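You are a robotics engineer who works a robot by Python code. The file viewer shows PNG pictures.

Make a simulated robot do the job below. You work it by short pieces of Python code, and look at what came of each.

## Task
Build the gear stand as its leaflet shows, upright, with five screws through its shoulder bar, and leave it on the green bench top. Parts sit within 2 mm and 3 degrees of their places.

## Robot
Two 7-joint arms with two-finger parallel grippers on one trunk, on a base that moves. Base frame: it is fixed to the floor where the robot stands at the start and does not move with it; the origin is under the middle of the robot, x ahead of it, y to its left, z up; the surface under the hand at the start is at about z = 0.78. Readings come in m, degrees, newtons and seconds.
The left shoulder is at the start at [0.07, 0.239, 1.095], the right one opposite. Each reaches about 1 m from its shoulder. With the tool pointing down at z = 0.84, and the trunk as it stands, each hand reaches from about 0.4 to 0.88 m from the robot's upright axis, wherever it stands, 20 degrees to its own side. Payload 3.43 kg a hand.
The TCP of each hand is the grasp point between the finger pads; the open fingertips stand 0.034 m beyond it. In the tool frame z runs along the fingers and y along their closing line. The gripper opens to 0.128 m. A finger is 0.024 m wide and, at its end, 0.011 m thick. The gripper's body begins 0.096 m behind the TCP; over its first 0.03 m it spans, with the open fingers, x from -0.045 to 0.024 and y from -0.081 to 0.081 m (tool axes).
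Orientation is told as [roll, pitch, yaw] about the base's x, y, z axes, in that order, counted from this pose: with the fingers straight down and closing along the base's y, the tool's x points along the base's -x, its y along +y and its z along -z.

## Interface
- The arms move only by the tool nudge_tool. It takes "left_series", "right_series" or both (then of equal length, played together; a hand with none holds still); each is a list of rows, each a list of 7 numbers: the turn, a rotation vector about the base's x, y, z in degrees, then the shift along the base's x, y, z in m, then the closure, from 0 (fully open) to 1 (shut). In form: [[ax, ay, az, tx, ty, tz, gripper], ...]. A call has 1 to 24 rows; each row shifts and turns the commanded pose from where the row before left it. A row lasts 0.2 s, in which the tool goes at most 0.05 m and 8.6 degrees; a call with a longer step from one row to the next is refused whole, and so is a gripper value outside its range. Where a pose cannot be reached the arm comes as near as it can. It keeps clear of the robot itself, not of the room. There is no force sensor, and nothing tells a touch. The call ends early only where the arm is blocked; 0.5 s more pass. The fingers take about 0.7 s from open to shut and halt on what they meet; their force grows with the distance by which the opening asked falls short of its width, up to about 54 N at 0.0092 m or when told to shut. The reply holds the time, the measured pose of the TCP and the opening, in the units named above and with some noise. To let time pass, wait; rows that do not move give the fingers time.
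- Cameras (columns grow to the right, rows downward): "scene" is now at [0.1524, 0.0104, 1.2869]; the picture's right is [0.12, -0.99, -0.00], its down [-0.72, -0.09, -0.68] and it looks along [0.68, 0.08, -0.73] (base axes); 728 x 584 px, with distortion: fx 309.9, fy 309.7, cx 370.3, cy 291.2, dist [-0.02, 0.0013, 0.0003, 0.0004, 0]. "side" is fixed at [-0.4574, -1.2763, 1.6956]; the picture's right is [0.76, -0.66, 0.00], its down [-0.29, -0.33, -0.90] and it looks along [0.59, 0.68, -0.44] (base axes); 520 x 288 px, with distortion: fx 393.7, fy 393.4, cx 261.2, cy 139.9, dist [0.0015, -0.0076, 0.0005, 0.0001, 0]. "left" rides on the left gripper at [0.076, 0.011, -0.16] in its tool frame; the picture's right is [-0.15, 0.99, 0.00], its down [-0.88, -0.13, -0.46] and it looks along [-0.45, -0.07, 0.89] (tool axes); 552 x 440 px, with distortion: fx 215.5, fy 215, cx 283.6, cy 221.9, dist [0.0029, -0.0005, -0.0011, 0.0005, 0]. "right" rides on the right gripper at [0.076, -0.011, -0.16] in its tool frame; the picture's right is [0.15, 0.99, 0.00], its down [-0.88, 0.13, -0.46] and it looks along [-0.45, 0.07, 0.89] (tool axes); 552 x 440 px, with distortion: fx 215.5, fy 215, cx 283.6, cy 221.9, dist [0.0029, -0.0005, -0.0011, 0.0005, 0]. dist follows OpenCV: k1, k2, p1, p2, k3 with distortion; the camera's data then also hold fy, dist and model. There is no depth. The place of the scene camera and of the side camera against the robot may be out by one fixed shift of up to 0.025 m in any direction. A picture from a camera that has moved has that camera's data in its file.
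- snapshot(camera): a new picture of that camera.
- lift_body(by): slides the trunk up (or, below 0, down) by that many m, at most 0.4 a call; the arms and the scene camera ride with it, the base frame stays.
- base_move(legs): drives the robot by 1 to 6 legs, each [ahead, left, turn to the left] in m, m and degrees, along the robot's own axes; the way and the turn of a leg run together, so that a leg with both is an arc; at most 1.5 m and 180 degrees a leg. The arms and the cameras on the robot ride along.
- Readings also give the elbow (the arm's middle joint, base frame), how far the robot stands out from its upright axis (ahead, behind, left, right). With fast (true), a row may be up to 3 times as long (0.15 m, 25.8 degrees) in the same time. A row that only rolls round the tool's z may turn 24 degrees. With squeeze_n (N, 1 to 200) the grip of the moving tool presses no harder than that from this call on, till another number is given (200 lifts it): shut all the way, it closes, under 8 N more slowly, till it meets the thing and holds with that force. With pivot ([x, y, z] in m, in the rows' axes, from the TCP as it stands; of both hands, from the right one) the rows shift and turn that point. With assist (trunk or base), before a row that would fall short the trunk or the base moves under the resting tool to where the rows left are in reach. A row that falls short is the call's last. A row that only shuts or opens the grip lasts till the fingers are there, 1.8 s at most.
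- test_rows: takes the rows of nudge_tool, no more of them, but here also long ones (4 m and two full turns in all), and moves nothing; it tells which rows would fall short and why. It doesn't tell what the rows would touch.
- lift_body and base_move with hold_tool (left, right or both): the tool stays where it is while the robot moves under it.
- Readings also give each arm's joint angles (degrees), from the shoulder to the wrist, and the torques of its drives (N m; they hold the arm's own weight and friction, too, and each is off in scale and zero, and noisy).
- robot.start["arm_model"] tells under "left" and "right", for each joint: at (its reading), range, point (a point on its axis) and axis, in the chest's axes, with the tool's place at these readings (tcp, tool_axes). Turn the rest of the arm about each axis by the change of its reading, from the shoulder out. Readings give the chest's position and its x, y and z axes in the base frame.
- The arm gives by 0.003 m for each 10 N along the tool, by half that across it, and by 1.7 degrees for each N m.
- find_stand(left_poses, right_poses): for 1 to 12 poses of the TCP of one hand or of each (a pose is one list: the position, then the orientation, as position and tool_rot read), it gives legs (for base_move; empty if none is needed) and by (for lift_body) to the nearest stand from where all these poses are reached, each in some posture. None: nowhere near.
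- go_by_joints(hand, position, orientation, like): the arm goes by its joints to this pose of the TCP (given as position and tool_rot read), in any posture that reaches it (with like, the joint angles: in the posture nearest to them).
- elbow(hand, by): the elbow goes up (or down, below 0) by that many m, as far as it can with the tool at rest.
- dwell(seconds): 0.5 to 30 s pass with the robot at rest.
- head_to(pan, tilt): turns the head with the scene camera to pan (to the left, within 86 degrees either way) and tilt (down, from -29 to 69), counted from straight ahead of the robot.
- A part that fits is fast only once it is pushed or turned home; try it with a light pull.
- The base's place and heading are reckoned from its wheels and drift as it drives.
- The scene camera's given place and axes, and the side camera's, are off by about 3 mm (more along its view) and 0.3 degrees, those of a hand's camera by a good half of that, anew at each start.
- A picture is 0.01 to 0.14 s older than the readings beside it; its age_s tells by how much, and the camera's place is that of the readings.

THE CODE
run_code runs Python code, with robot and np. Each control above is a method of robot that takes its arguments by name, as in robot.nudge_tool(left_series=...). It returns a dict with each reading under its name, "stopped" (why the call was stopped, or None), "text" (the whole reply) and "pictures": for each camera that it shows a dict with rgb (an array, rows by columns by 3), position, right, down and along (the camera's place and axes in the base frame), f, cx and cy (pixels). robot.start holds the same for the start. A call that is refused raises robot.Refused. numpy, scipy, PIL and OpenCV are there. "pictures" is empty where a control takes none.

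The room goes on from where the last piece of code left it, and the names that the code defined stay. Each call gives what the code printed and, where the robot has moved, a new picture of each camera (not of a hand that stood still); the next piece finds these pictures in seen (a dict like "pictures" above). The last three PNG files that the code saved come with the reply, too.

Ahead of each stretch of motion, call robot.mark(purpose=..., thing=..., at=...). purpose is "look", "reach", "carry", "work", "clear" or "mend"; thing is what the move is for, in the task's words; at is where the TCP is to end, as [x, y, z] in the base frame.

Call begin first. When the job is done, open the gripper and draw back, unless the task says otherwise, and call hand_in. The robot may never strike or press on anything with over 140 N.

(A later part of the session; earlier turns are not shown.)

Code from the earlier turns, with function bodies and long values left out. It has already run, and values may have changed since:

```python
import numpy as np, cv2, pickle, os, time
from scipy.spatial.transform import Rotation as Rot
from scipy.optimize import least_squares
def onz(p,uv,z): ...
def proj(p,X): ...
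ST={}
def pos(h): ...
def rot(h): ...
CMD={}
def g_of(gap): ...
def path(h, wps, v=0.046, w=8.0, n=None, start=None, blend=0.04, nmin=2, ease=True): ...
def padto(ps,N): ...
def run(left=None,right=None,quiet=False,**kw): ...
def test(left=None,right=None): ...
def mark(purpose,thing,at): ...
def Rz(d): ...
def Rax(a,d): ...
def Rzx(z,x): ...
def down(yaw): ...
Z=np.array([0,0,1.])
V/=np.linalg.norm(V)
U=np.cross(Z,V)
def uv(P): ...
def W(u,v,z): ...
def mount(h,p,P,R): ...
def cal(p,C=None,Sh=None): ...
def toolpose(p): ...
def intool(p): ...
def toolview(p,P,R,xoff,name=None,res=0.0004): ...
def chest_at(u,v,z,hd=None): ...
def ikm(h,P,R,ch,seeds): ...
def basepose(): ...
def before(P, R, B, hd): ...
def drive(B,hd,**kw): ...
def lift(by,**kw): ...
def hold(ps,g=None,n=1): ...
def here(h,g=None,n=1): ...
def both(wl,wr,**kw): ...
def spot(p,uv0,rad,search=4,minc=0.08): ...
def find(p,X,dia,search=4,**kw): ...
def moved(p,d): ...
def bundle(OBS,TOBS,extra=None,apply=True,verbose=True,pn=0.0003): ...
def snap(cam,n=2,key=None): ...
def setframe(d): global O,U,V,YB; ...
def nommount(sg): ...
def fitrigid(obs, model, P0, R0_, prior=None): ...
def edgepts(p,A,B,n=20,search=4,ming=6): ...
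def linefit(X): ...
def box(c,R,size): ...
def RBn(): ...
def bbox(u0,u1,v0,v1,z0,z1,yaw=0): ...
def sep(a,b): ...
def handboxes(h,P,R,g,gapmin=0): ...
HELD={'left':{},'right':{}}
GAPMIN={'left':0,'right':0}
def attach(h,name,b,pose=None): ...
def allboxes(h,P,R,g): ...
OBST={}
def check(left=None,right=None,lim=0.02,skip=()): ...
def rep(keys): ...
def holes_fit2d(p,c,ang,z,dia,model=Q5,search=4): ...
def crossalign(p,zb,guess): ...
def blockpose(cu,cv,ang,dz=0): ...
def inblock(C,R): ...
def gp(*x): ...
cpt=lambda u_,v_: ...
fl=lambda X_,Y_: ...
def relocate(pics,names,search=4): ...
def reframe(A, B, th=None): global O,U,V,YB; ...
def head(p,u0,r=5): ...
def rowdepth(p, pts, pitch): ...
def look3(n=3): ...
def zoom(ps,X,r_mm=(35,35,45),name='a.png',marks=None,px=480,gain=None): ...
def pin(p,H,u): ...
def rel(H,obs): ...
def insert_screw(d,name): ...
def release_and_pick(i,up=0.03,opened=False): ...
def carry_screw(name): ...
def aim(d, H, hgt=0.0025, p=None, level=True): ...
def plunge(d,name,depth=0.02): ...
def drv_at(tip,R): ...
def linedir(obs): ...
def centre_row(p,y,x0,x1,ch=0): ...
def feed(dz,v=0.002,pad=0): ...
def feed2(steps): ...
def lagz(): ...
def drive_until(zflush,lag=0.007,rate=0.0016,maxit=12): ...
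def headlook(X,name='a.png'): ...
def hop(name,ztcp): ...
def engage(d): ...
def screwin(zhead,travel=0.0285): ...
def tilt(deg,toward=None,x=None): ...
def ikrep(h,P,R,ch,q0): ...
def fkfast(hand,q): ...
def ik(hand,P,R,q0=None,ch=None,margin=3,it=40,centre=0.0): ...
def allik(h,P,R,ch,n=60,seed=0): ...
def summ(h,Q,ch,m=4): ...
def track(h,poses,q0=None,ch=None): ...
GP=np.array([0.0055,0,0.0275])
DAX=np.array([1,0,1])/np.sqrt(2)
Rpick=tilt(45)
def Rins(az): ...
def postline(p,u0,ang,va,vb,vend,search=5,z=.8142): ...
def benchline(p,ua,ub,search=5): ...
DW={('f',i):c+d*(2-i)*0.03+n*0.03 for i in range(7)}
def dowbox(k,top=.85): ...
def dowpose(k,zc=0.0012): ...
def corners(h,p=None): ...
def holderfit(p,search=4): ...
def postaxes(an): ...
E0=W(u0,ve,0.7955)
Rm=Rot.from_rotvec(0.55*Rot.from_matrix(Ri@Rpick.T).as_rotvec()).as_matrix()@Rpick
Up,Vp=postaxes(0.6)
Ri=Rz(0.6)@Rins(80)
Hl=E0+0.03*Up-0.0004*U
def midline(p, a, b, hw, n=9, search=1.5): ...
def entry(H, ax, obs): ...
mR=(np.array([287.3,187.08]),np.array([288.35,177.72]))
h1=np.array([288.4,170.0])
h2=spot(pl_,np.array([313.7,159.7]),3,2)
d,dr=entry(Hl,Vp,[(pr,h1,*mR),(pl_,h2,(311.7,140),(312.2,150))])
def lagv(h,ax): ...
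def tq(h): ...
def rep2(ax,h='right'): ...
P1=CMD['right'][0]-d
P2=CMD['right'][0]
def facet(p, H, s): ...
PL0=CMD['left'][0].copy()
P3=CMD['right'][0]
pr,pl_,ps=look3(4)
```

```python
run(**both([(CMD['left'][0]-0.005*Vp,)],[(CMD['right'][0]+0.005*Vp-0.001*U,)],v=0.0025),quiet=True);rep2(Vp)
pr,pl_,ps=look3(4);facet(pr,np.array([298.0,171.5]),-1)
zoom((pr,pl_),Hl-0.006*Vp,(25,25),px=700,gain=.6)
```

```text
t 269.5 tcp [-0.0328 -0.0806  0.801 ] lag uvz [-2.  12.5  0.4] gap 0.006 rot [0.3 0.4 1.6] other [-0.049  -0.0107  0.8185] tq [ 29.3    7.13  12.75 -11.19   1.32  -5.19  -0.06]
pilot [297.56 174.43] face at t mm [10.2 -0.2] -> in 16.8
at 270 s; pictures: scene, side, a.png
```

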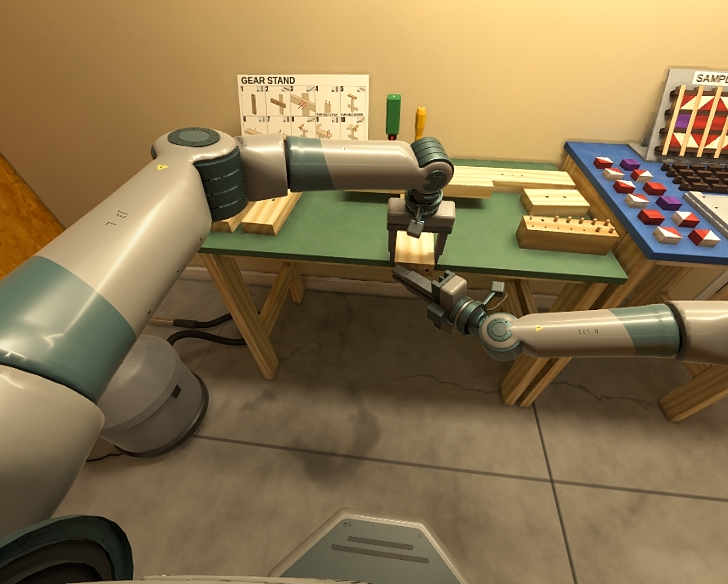

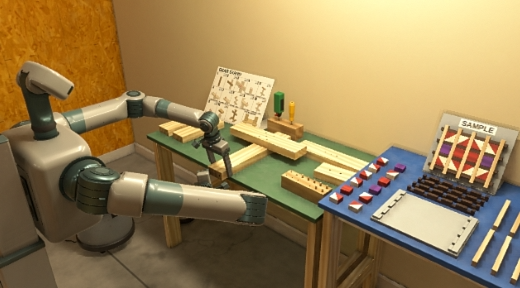

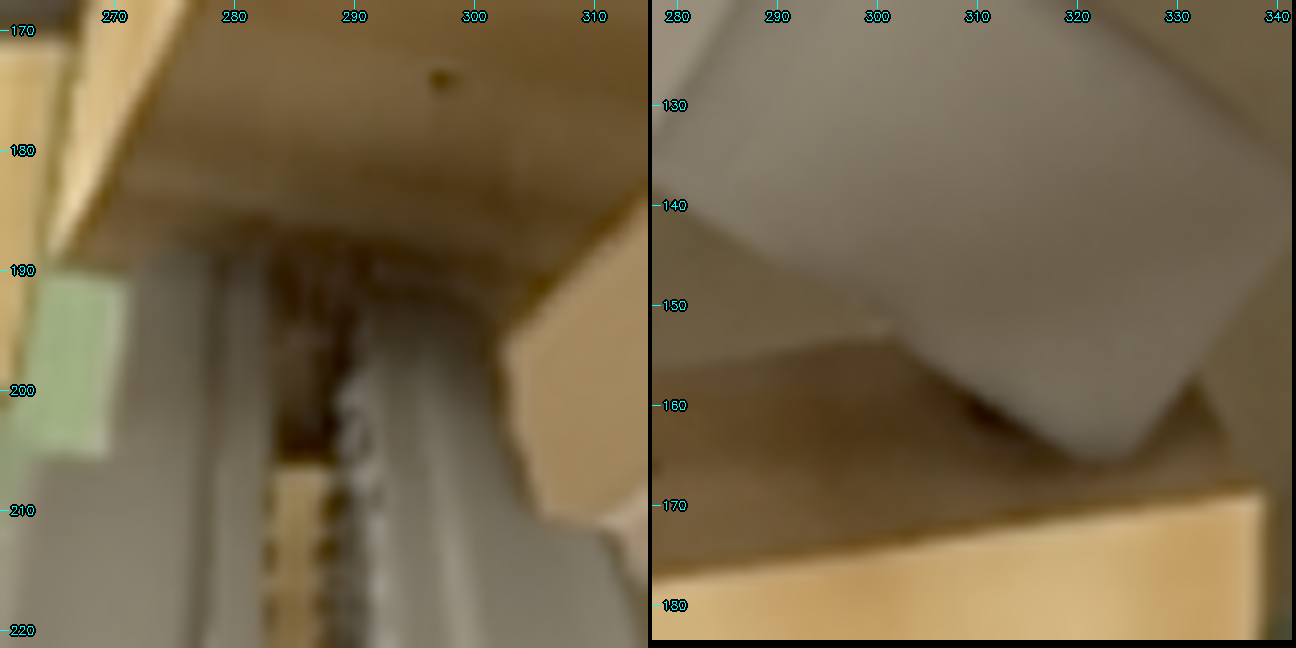

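```python
mark('work','dowel (light pull)',pos('right'))
run(**both([(PL0+0.002*Vp,)],[(CMD['right'][0]-0.0175*Vp+0.002*U,)],v=0.008),quiet=True);rep2(Vp)
pr,pl_,ps=look3(4);facet(pr,np.array([298.0,173]),-1)
zoom((pr,pl_),Hl-0.006*Vp,(25,25),px=700,gain=.6)
```

```text
t 270.6 tcp [-0.0341 -0.0821  0.7999] lag uvz [ 1.1 -3.6  1.5] gap 0.006 rot [ 0.  0. -0.] other [-0.0506 -0.0111  0.8177] tq [22.25 -1.43  6.37  7.63 -1.17  0.54 -0.06]
pilot [298.13 173.38] face at t mm [10.4 -0.6] -> in 16.6
at 271 s; pictures: scene, side, a.png
```

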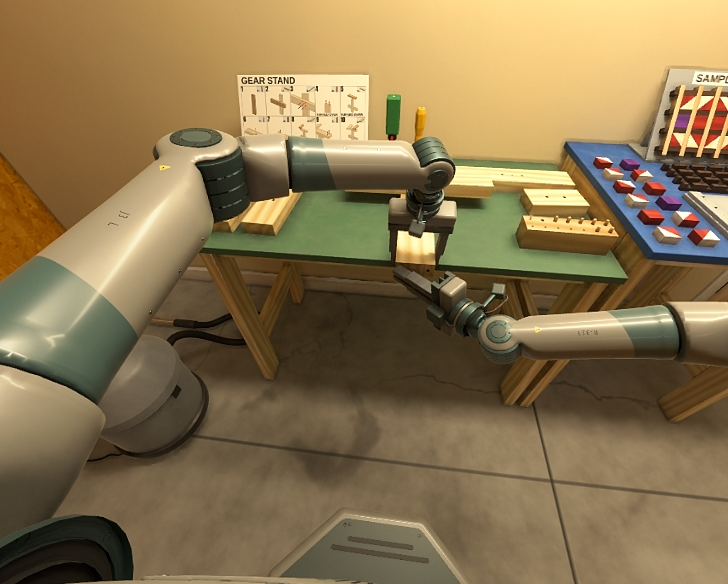

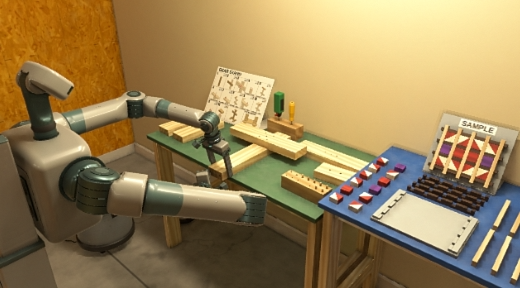

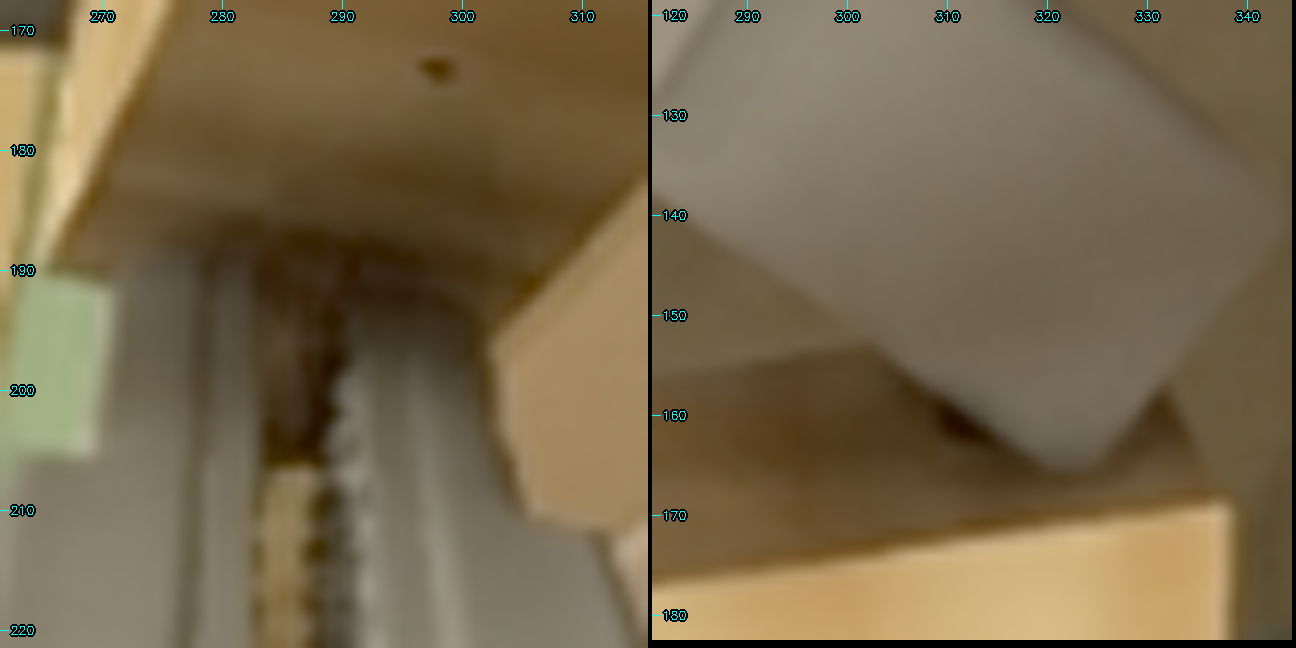

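```python
HELD['right'].clear();GAPMIN['right']=0
P4=CMD['right'][0]+0.003*Vp
mark('clear','dowel',P4-0.035*Vp)
pl=[(P4,Ri,g_of(0.02))]+path('right',[(P4-0.035*Vp-0.005*U,)],start=(P4,Ri,g_of(0.02)),v=0.02)
run(right=pl,quiet=True);rep2(Vp)
pr,pl_,ps=look3(6)
zoom((pr,pl_,ps),Hl-0.006*Vp,(25,25,40),px=560,gain=.7)
```

```text
t 271.7 tcp [-0.0392 -0.1175  0.8012] lag uvz [ 0.9 -0.2  0.2] gap 0.0199 rot [ 0.1  0.1 -0.1] other [-0.0501 -0.0108  0.8177] tq [22.33  0.12  7.05  3.81 -0.82 -0.44  0.03]
at 272 s; pictures: scene, right, side, a.png
```

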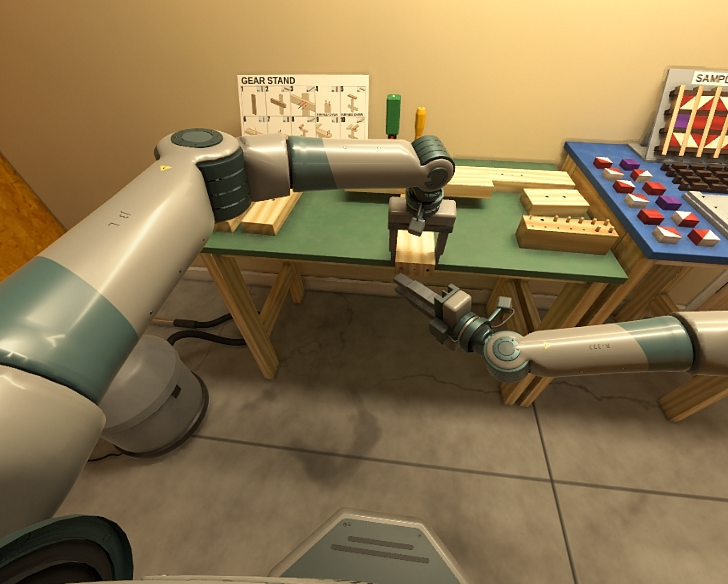

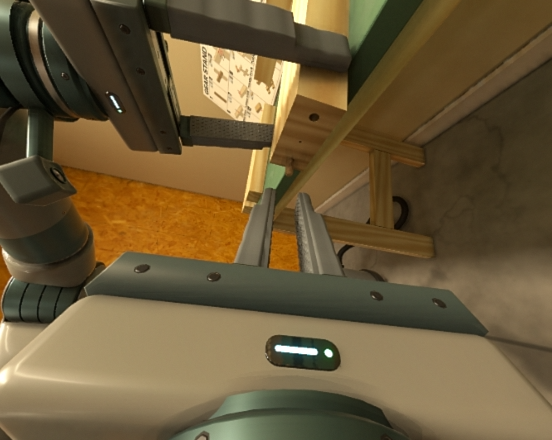

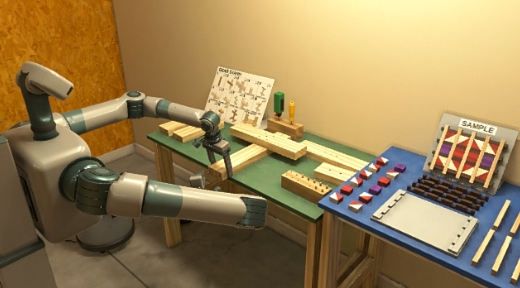

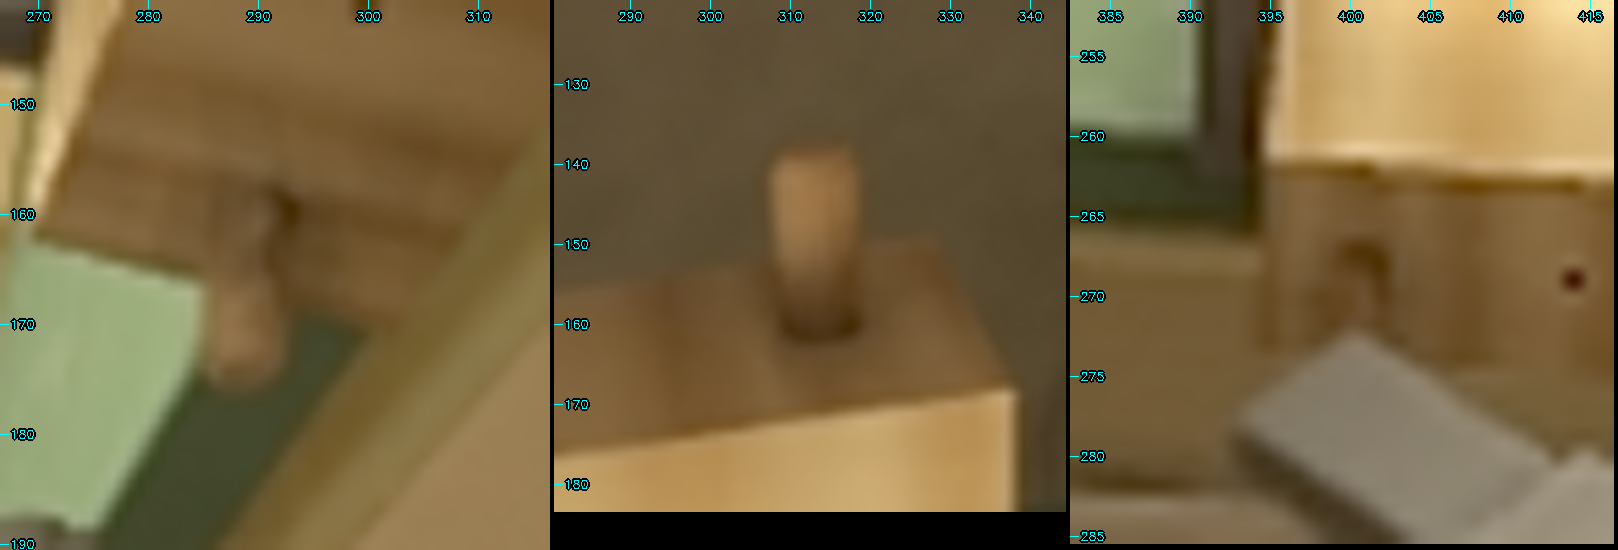

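```python
def postend(p,E,search=4):
    u0,ve,an=postline(p,uv(E)[0],0.6,uv(E)[1]+.004,uv(E)[1]+.1,uv(E)[1]);return W(u0,ve,.7955),an
E0,an=postend(pl_,E0)
h=spot(pl_,np.array([240.,172.5]),3,3);Xr=onz(pl_,h,0.7955);print(uv(Xr))
Hl=Xr+0.06*Up
def ring(C,ax,r,n=16):
    a=np.cross(ax,[.3,.2,.9]);a/=np.linalg.norm(a);b=np.cross(ax,a);t=np.linspace(0,2*np.pi,n,endpoint=False);return C+r*(np.outer(np.cos(t),a)+np.outer(np.sin(t),b))
for L in(0,.014,.015,.016,.017,.018):
    q=proj(pl_,ring(Hl-L*Vp,Vp,.004 if L==0 else .0033,64));print(L,q.min(0).round(1),q.max(0).round(1))
im=pl_['rgb'];print([(y,int(im[y,312:315,0].mean())) for y in range(133,143)]);print([(y,int(im[y,313:316,0].mean())) for y in range(157,167)])
# right camera
hr=spot(pr,np.array([314.,117.]),3,4);print(hr)
q=pin(pr,Xr,hr)
for L in(0,.014,.015,.016,.017,.018):
    w=proj(q,ring(Hl-L*Vp,Vp,.004 if L==0 else .0033,64));print(L,w.min(0).round(1),w.max(0).round(1))
im=pr['rgb'];print([(y,int(im[y,287:290,0].mean())) for y in range(171,181)])
```

```text
left post end u -0.0507 v -0.0492 width 0.0888 ang [0.18 0.26] [24, 24]
[-0.0807 -0.0492  0.7955]
0 [309.  157.9] [319.2 162.3]
0.014 [308.5 140.7] [317.4 144. ]
0.015 [308.3 139.3] [317.3 142.7]
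0.016 [308.2 138. ] [317.2 141.3]
0.017 [308.1 136.6] [317.2 139.9]
0.018 [308.  135.3] [317.1 138.5]
[(133, 61), (134, 60), (135, 60), (136, 61), (137, 66), (138, 74), (139, 88), (140, 105), (141, 117), (142, 123)]
[(157, 61), (158, 56), (159, 53), (160, 49), (161, 46), (162, 48), (163, 63), (164, 70), (165, 72), (166, 74)]
[313.4428 116.8564]
0 [285.6 157.6] [293.5 162.3]
0.014 [284.9 170.3] [291.5 174. ]
0.015 [284.8 171.2] [291.5 174.8]
0.016 [284.7 172.1] [291.4 175.7]
0.017 [284.6 173. ] [291.3 176.6]
0.018 [284.5 173.9] [291.2 177.5]
[(171, 111), (172, 109), (173, 98), (174, 78), (175, 67), (176, 54), (177, 42), (178, 39), (179, 38), (180, 38)]
at 272 s; pictures: none, as the robot has not moved
```

```python
OBST['pd1']=lambda:box(E0+0.03*Up-0.008*Vp,RBn(),[.008,.016,.008])
OBST['post']=lambda:box(E0+0.242*Vp,Rz(0.6)@RBn(),[.089,.484,.038])
def to_holder(k,via):
    Pp=dowpose(k)+0.0005*U-0.0008*Z
    return Pp,path('right',via+[(Pp+0.05*Z-0.02*V,Rpick),(Pp+0.02*Z-0.002*V,),(Pp,)],blend=0.02)
Pp,pl=to_holder(('f',2),[(W(-0.24,-0.10,0.885),Rm)])
check(right=pl,lim=0.012)
print([round(np.linalg.norm(a[0]-b[0])*1e3) for a,b in zip(pl[:-1],pl[1:])], [round(uv(a[0])[2],3) for a in pl[-6:]])
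```

```text
rows 19 near: r.tip+1/holder 0@18, r.tip-1/holder 0@18, r.tip-1/dwf3 5@17, r.tip-1/dwf2 6@17, r.tip+1/dwf2 7@17
[25, 31, 31, 31, 31, 31, 29, 28, 28, 28, 28, 28, 28, 28, 28, 28, 27, 11] [np.float64(0.909), np.float64(0.913), np.float64(0.917), np.float64(0.905), np.float64(0.88), np.float64(0.869)]
at 272 s; pictures: none, as the robot has not moved
```

```python
def to_holder(k,via,g=None):
    Pp=dowpose(k)+0.0005*U-0.0008*Z;g=g_of(0.02)
    pl=path('right',via+[(Pp+0.05*Z-0.02*V,Rpick,g),(Pp+0.022*Z-0.001*V,)],blend=0.02)
    return Pp,pl+[(Pp+dz*Z,Rpick,g) for dz in(.012,.004,0)]
Pp,pl=to_holder(('f',2),[(W(-0.24,-0.10,0.885),Rm)])
mark('reach','dowel',Pp)
run(right=pl,quiet=True);rep2(V)
def atdowel(k):
    global pr
    pr=snap('right',4);dh=holderfit(pr);X=W(*DW[k])
    P,R=toolpose(pr);cn=P+R@[.012,0,.034];e=cn-(X+dh);print('corner - hole',(np.array([e@U,e@V,e[2]])*1e3).round(1))
    zoom((pr,),X+0.01*Z,(35,),px=560,marks=np.vstack([corners('right',pr),X+dh]));return e
e=atdowel(('f',2))
```

```text
t 276.3 tcp [-0.3942  0.1115  0.8713] lag uvz [ 1.1  0.1 -1.9] gap 0.0199 rot [-0.1 -0.  -0. ] other [-0.0501 -0.0113  0.8176] tq [23.19 -1.07  8.13 -0.19 -0.36  0.3   0.04]
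holder shift u,v,z mm [ 0.4 -0.7  0.1] 5 0.3
corner - hole [-1.2 -0.3  1.9]
at 276 s; pictures: scene, right, side, a.png
```

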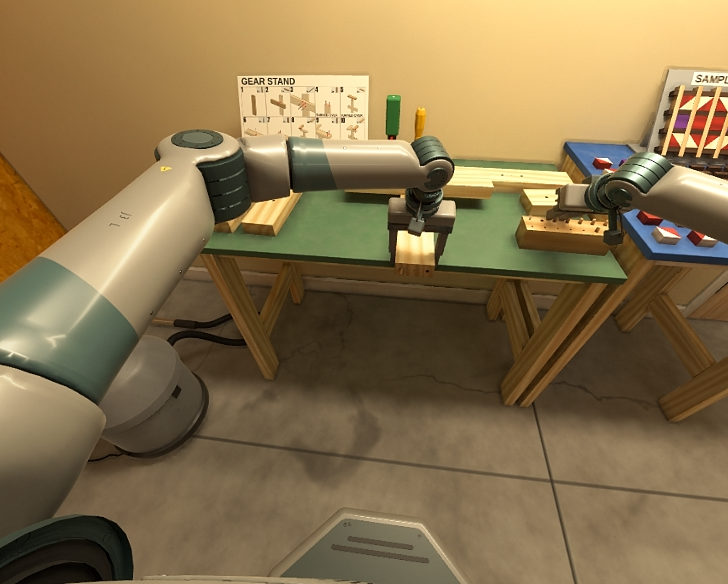

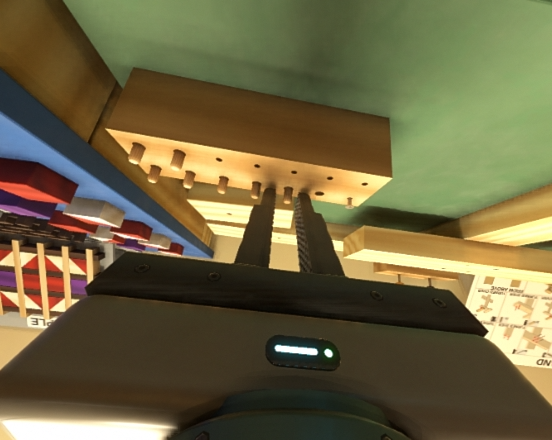

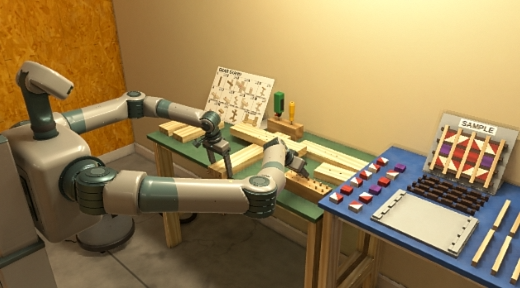

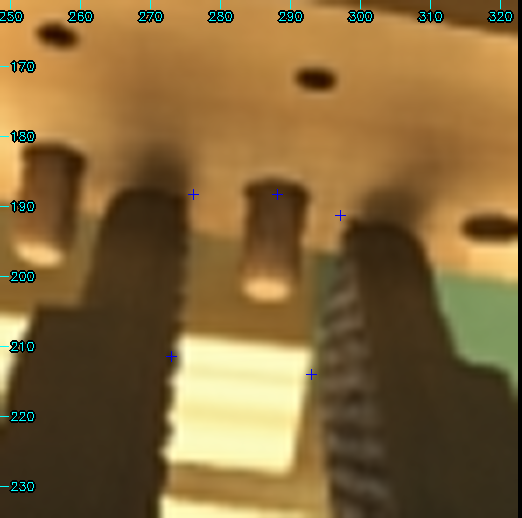

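```python
def take(e,k):
    P1=CMD['right'][0]-(e@U)*U*0.9-(e@V+0.003)*V-(e[2]-0.0013)*Z
    run(right=[(P1,Rpick,g_of(0.016)),(P1,Rpick,1)],quiet=True);print('gap',ST['right_finger_gap'])
    GAPMIN['right']=0.008;OBST.pop('dw%s%d'%k)
    attach('right','dowel',box(CMD['right'][0]+Rpick@(GP+0.012*DAX),RBn(),[.008,.008,.03]))
    return [(P1+dz*Z,Rpick,1) for dz in(.005,.014,.026)]
up=take(e,('f',2))
Hr=Xr.copy()
Pi=W(-0.0931-0.003+0.0005,-0.1025,0.8013+0.0005)
pl=up+path('right',[(up[-1][0]+0.025*Z-0.01*V,),(W(-0.27,-0.09,0.885),Rm),(Pi-0.035*Vp,Ri),(Pi,)],start=up[-1],blend=0.025)
res=check(right=pl,lim=0.012,frm=2)
assert ST['right_finger_gap']>0.004 and min(v[0] for k,v in res.items())>0.001
mark('carry','dowel',Pi+0.018*Vp)
run(right=pl,quiet=True);rep2(Vp)
pr,pl_,ps=look3(4)
zoom((pr,pl_),Hr-0.006*Vp,(20,20),px=700,gain=.7)
```

```text
gap 0.0058
rows 23 near: r.dowel/holder -0@2, r.dowel/post 3@22
Traceback (most recent call last):
  File "code130", line 12, in <module>
    assert ST['right_finger_gap']>0.004 and min(v[0] for k,v in res.items())>0.001
           ^^^^^^^^^^^^^^^^^^^^^^^^^^^^^^^^^^^^^^^^^^^^^^^^^^^^^^^^^^^^^^^^^^^^^^^
AssertionError
at 277 s; pictures: scene, right, side
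```

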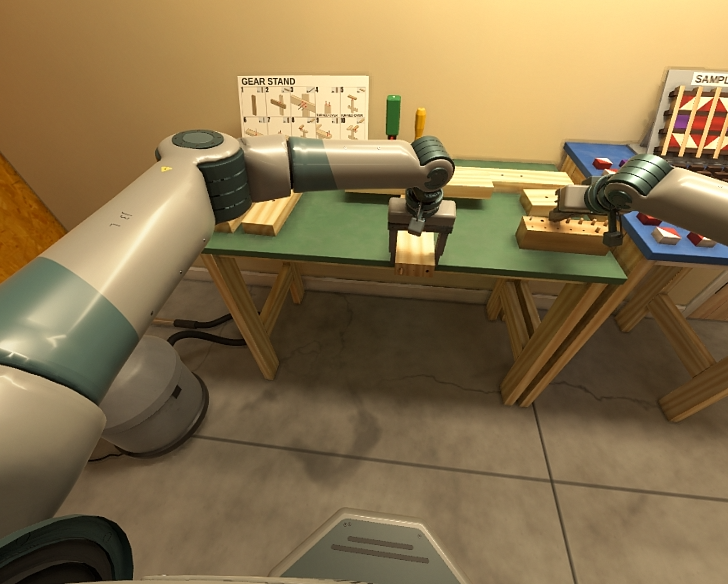

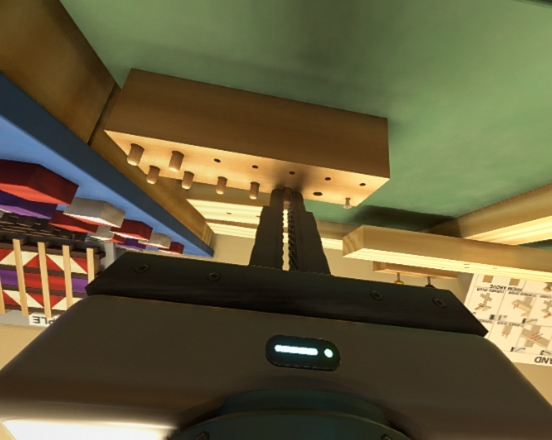

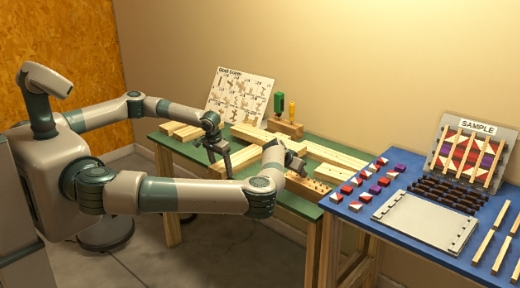

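```python
mark('carry','dowel',Pi+0.018*Vp)
run(right=pl,quiet=True);rep2(Vp)
pr,pl_,ps=look3(4)
zoom((pr,pl_),Hr-0.008*Vp,(24,24),px=700,gain=.7)
```

```text
t 282.3 tcp [-0.0958 -0.1032  0.8038] lag uvz [ 0.2  0.7 -2. ] gap 0.0058 rot [ 0.2  0.3 -0.2] other [-0.0505 -0.011   0.8178] tq [22.64  1.8   7.94  4.58 -0.63 -0.55  0.01]
at 282 s; pictures: scene, right, side, a.png
```

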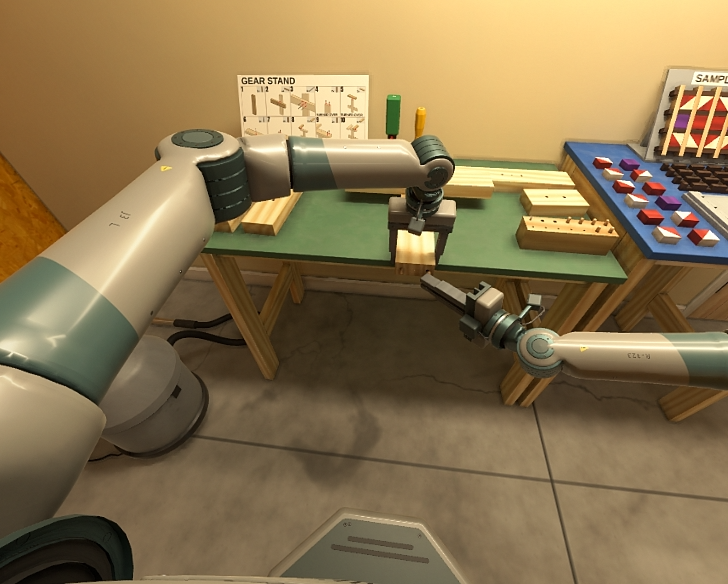

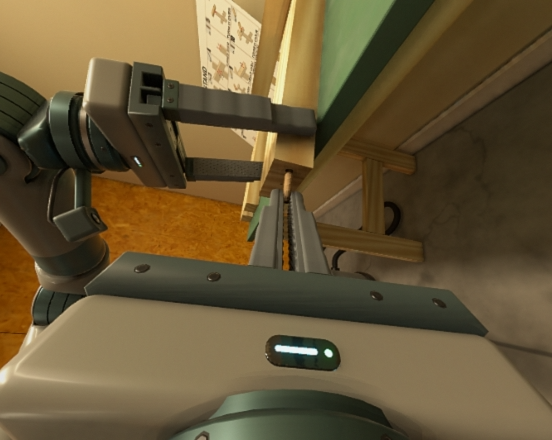

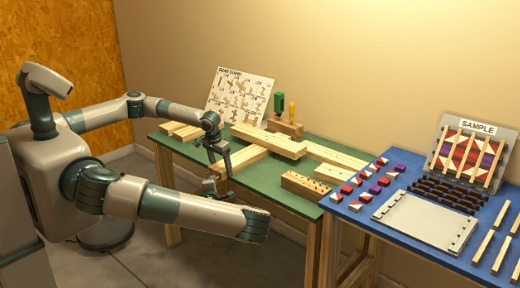

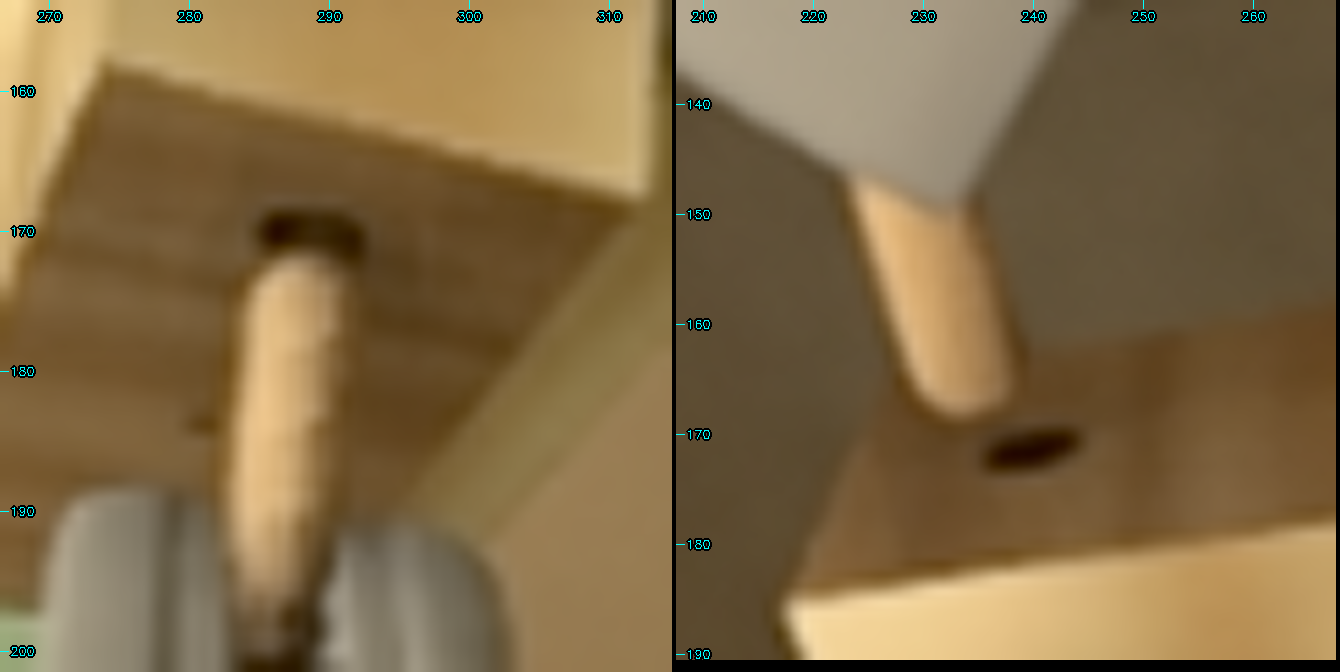

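```python
h1=np.array([288.7,170.2]);h2=spot(pl_,np.array([239.8,171.4]),3,2);print(h2)
m1=midline(pr,(286.6,188),(288,176),3.9,search=1);m2=midline(pl_,(230,151),(233,163),5.1,search=1)
d,dr=entry(Hr,Vp,[(pr,h1,*m1),(pl_,h2,*m2)])
d,dr=entry(Hr,Vp,[(pr,h1,(286.8,187),(287.8,177.7)),(pl_,h2,*m2)])
rel(Hr,[(pr,h1,(288.3,173)),(pl_,h2,(234,167))])
P1=CMD['right'][0]-d
run(right=path('right',[(P1+0.0005*Vp,)]),quiet=True);rep2(Vp)
pr,pl_,ps=look3(4)
zoom((pr,pl_),Hr-0.008*Vp,(20,20),px=700,gain=.7)
```

```text
None
  midline [286.39 187.98] [287.73 175.97] width [6.2 6.4 6.5 6.5 6.5 6.4 6.4 6.5 6.5] res 0.06
  midline [229.55 151.11] [232.94 163.01] width [9.1 9.  8.9 8.9 8.8 8.8 8.5 8.5 8.4] res 0.08
Traceback (most recent call last):
  File "code132", line 3, in <module>
    d,dr=entry(Hr,Vp,[(pr,h1,*m1),(pl_,h2,*m2)])
         ~~~~~^^^^^^^^^^^^^^^^^^^^^^^^^^^^^^^^^^
  File "code119", line 19, in entry
    q=pin(p,H,h);nrm=np.cross(ray(q,a)[0],ray(q,b)[0]);nrm/=np.linalg.norm(nrm);A.append(nrm);B.append(nrm@q['position']);N.append(nrm)
  File "code57", line 3, in pin
    d=ray(p,u)[0];e=H-p['position'];q=dict(p);q['position']=p['position']+(e-d*(e@d));return q
      ~~~^^^^^
ValueError: cannot reshape array of size 1 into shape (1,2)
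at 282 s; pictures: none, as the robot has not moved
```

```python
h2=np.array([239.8,171.4])
d,dr=entry(Hr,Vp,[(pr,h1,(286.8,187),(287.85,177.7)),(pl_,h2,(229.9,151),(233.2,163))])
rel(Hr,[(pr,h1,(288.3,173)),(pl_,h2,(234,167))])
P1=CMD['right'][0]-d
run(right=path('right',[(P1+0.0005*Vp,)]),quiet=True);rep2(Vp)
pr,pl_,ps=look3(4)
zoom((pr,pl_),Hr-0.008*Vp,(20,20),px=700,gain=.7)
```

```text
entry-hole u,v,z mm [-3.2  0.   0.8] axis off deg u,v,z [-2.3 -0.   0.3]
tip-hole u,v,z mm [-3.2 -4.9  0.9] [array([-0.03, -0.15]), array([ 0.04, -0.18])]
t 283.0 tcp [-0.0924 -0.1013  0.8015] lag uvz [-0.  -0.7 -0.5] gap 0.0058 rot [ 0.2  0.3 -0.2] other [-0.0506 -0.011   0.8178] tq [20.69  1.73  8.01  4.13 -0.63 -0.55  0.12]
at 283 s; pictures: scene, right, side, a.png
```

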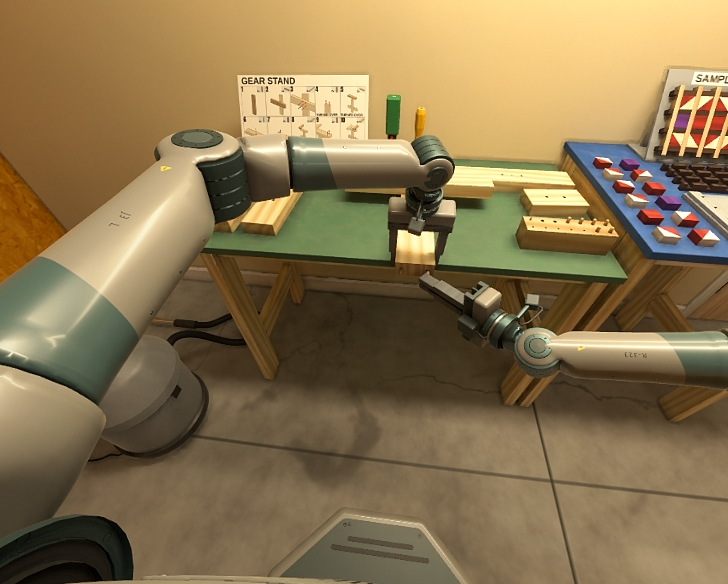

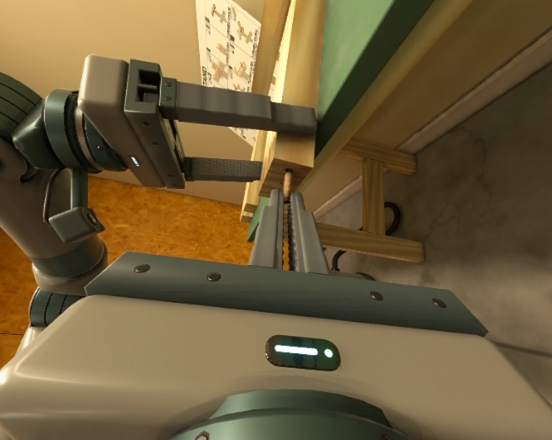

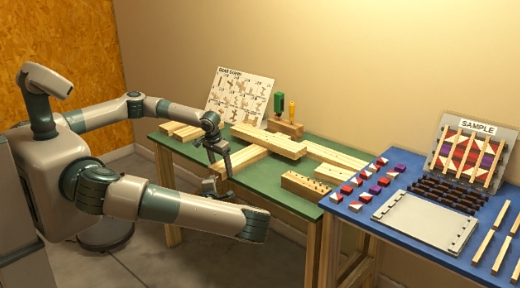

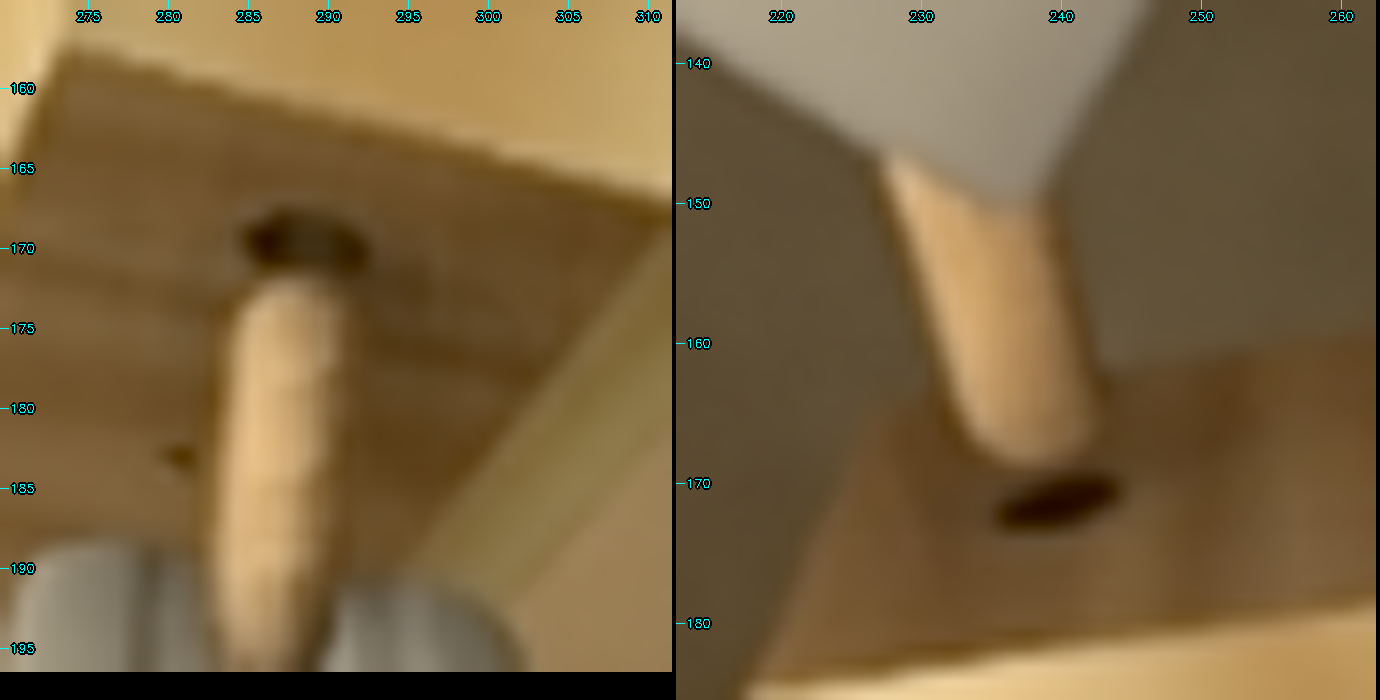

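```python
P1=CMD['right'][0]+0.0002*U
mark('work','dowel into the post',P1+0.018*Vp)
run(right=path('right',[(P1+0.009*Vp,)],v=0.004),quiet=True);rep2(Vp)
assert lagv('right',Vp)<0.003
R2=Rz(-0.8)@Ri
PL1=CMD['left'][0].copy()
run(**both([(PL1-0.012*Vp,)],[(P1+0.029*Vp-0.002*U+(Ri-R2)@GP,R2)],v=0.004),quiet=True);rep2(Vp)
pr,pl_,ps=look3(4)
zoom((pr,pl_),Hr-0.006*Vp,(25,25),px=700,gain=.6)
```

```text
t 284.4 tcp [-0.0923 -0.0951  0.8009] lag uvz [0.2 2.  0.1] gap 0.0058 rot [ 0.2  0.3 -0.2] other [-0.0501 -0.0106  0.8178] tq [22.92  0.81  8.43  2.73 -0.45 -0.7   0.  ]
t 286.0 tcp [-0.0917 -0.0848  0.801 ] lag uvz [-1.9 11.5  0. ] gap 0.0059 rot [ 0.3 -0.1  1.3] other [-0.0487 -0.0113  0.8172] tq [27.45  5.47 12.38 -8.27  1.12 -4.38  0.03]
at 286 s; pictures: scene, right, side, a.png
```

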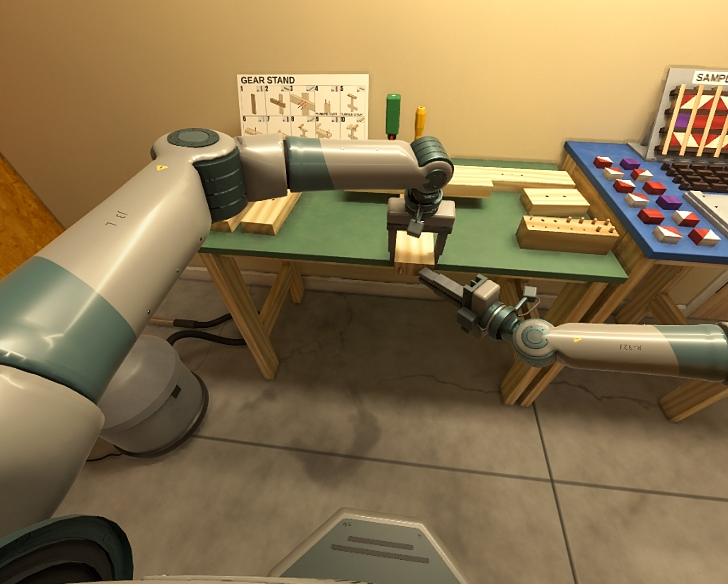

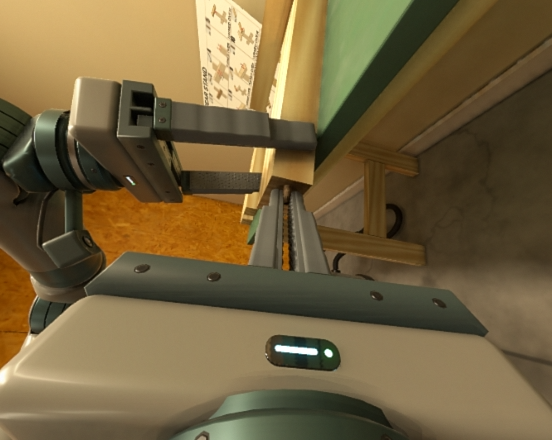

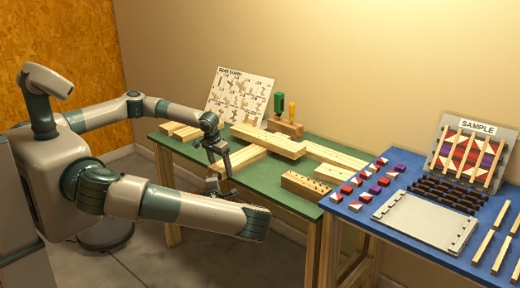

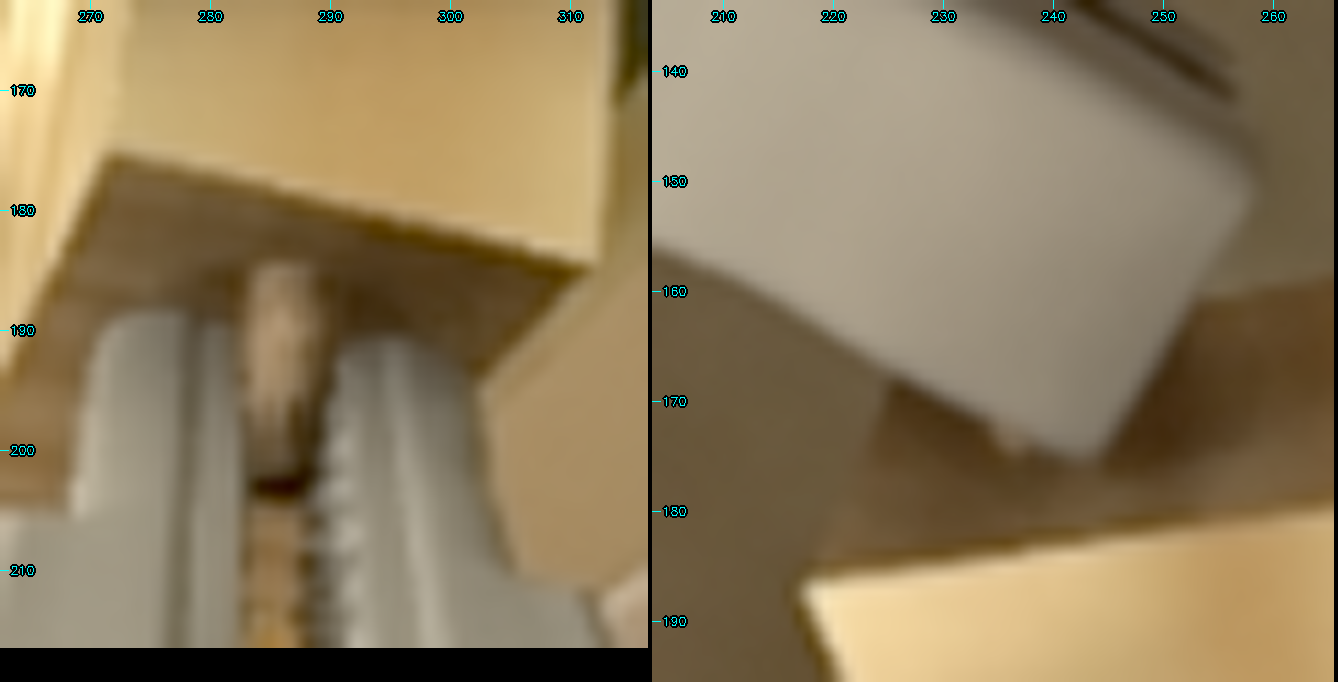

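```python
def prof(p,x0,x1,y0,y1,c=0): return [(y,int(p['rgb'][y,x0:x1,c].mean())) for y in range(y0,y1)]
print(prof(pr,285,288,180,209))
run(**both([(CMD['left'][0]-0.004*Vp,)],[(CMD['right'][0]+0.004*Vp-0.0005*U,)],v=0.003),quiet=True);rep2(Vp)
pr,pl_,ps=look3(4);print(prof(pr,285,288,180,211))
zoom((pr,pl_),Hr-0.006*Vp,(25,25),px=700,gain=.6)
```

```text
[(180, 56), (181, 53), (182, 47), (183, 46), (184, 55), (185, 86), (186, 92), (187, 98), (188, 106), (189, 119), (190, 127), (191, 122), (192, 115), (193, 114), (194, 110), (195, 103), (196, 83), (197, 67), (198, 58), (199, 50), (200, 49), (201, 43), (202, 27), (203, 12), (204, 29), (205, 66), (206, 86), (207, 96), (208, 91)]
t 286.7 tcp [-0.0911 -0.0829  0.8007] lag uvz [-2.9 13.7  0.3] gap 0.0058 rot [0.4 0.2 1.8] other [-0.0489 -0.0138  0.817 ] tq [ 29.48   7.82  14.94 -12.92   1.56  -5.75   0.11]
[(180, 142), (181, 86), (182, 53), (183, 45), (184, 42), (185, 39), (186, 44), (187, 72), (188, 86), (189, 97), (190, 101), (191, 100), (192, 96), (193, 94), (194, 91), (195, 86), (196, 83), (197, 66), (198, 57), (199, 51), (200, 46), (201, 42), (202, 37), (203, 34), (204, 27), (205, 20), (206, 28), (207, 68), (208, 83), (209, 82), (210, 76)]
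at 287 s; pictures: scene, side, a.png
```

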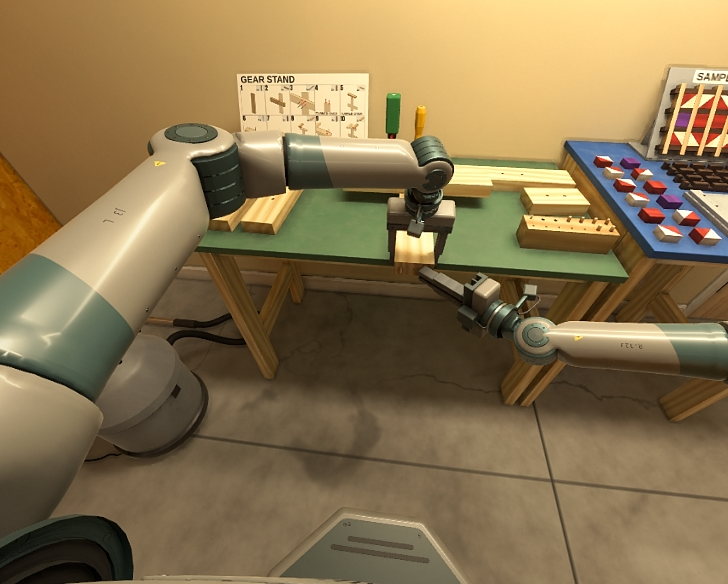

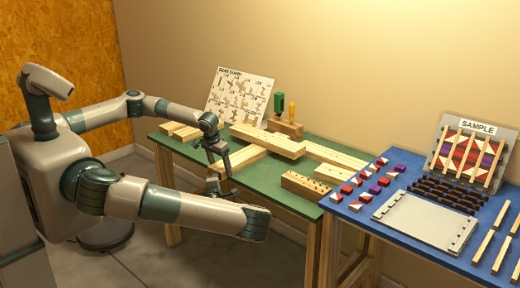

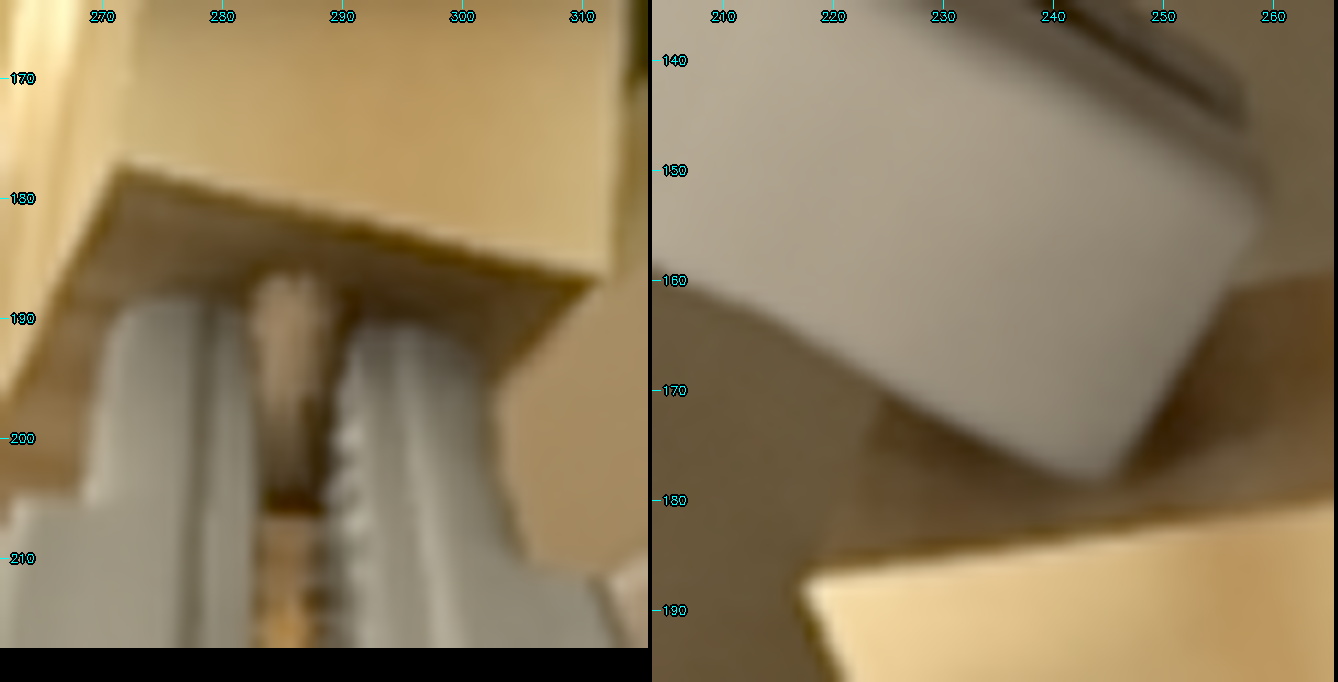

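```python
mark('work','dowel (light pull)',pos('right'))
run(**both([(PL1,)],[(CMD['right'][0]-0.019*Vp+0.003*U-(Ri-R2)@GP,Ri)],v=0.008),quiet=True);rep2(Vp)
pr=snap('right',4);print(prof(pr,285,288,180,211))
print(ST['stands out'],ST['trunk travel left (down, up)'])
```

```text
t 287.7 tcp [-0.0933 -0.0852  0.8014] lag uvz [ 1.7 -2.8 -0.4] gap 0.0058 rot [ 0.1 -0.1 -0.6] other [-0.0479 -0.0155  0.8179] tq [20.21 -0.91  7.51  9.62 -1.59  0.9   0.05]
[(180, 127), (181, 70), (182, 51), (183, 44), (184, 41), (185, 40), (186, 46), (187, 73), (188, 83), (189, 94), (190, 99), (191, 100), (192, 98), (193, 99), (194, 97), (195, 96), (196, 91), (197, 75), (198, 61), (199, 52), (200, 45), (201, 40), (202, 40), (203, 32), (204, 23), (205, 17), (206, 28), (207, 68), (208, 78), (209, 80), (210, 82)]
[0.725, 0.299, 0.348, 0.605] [-0.577, 0.363]
at 288 s; pictures: scene, side
```

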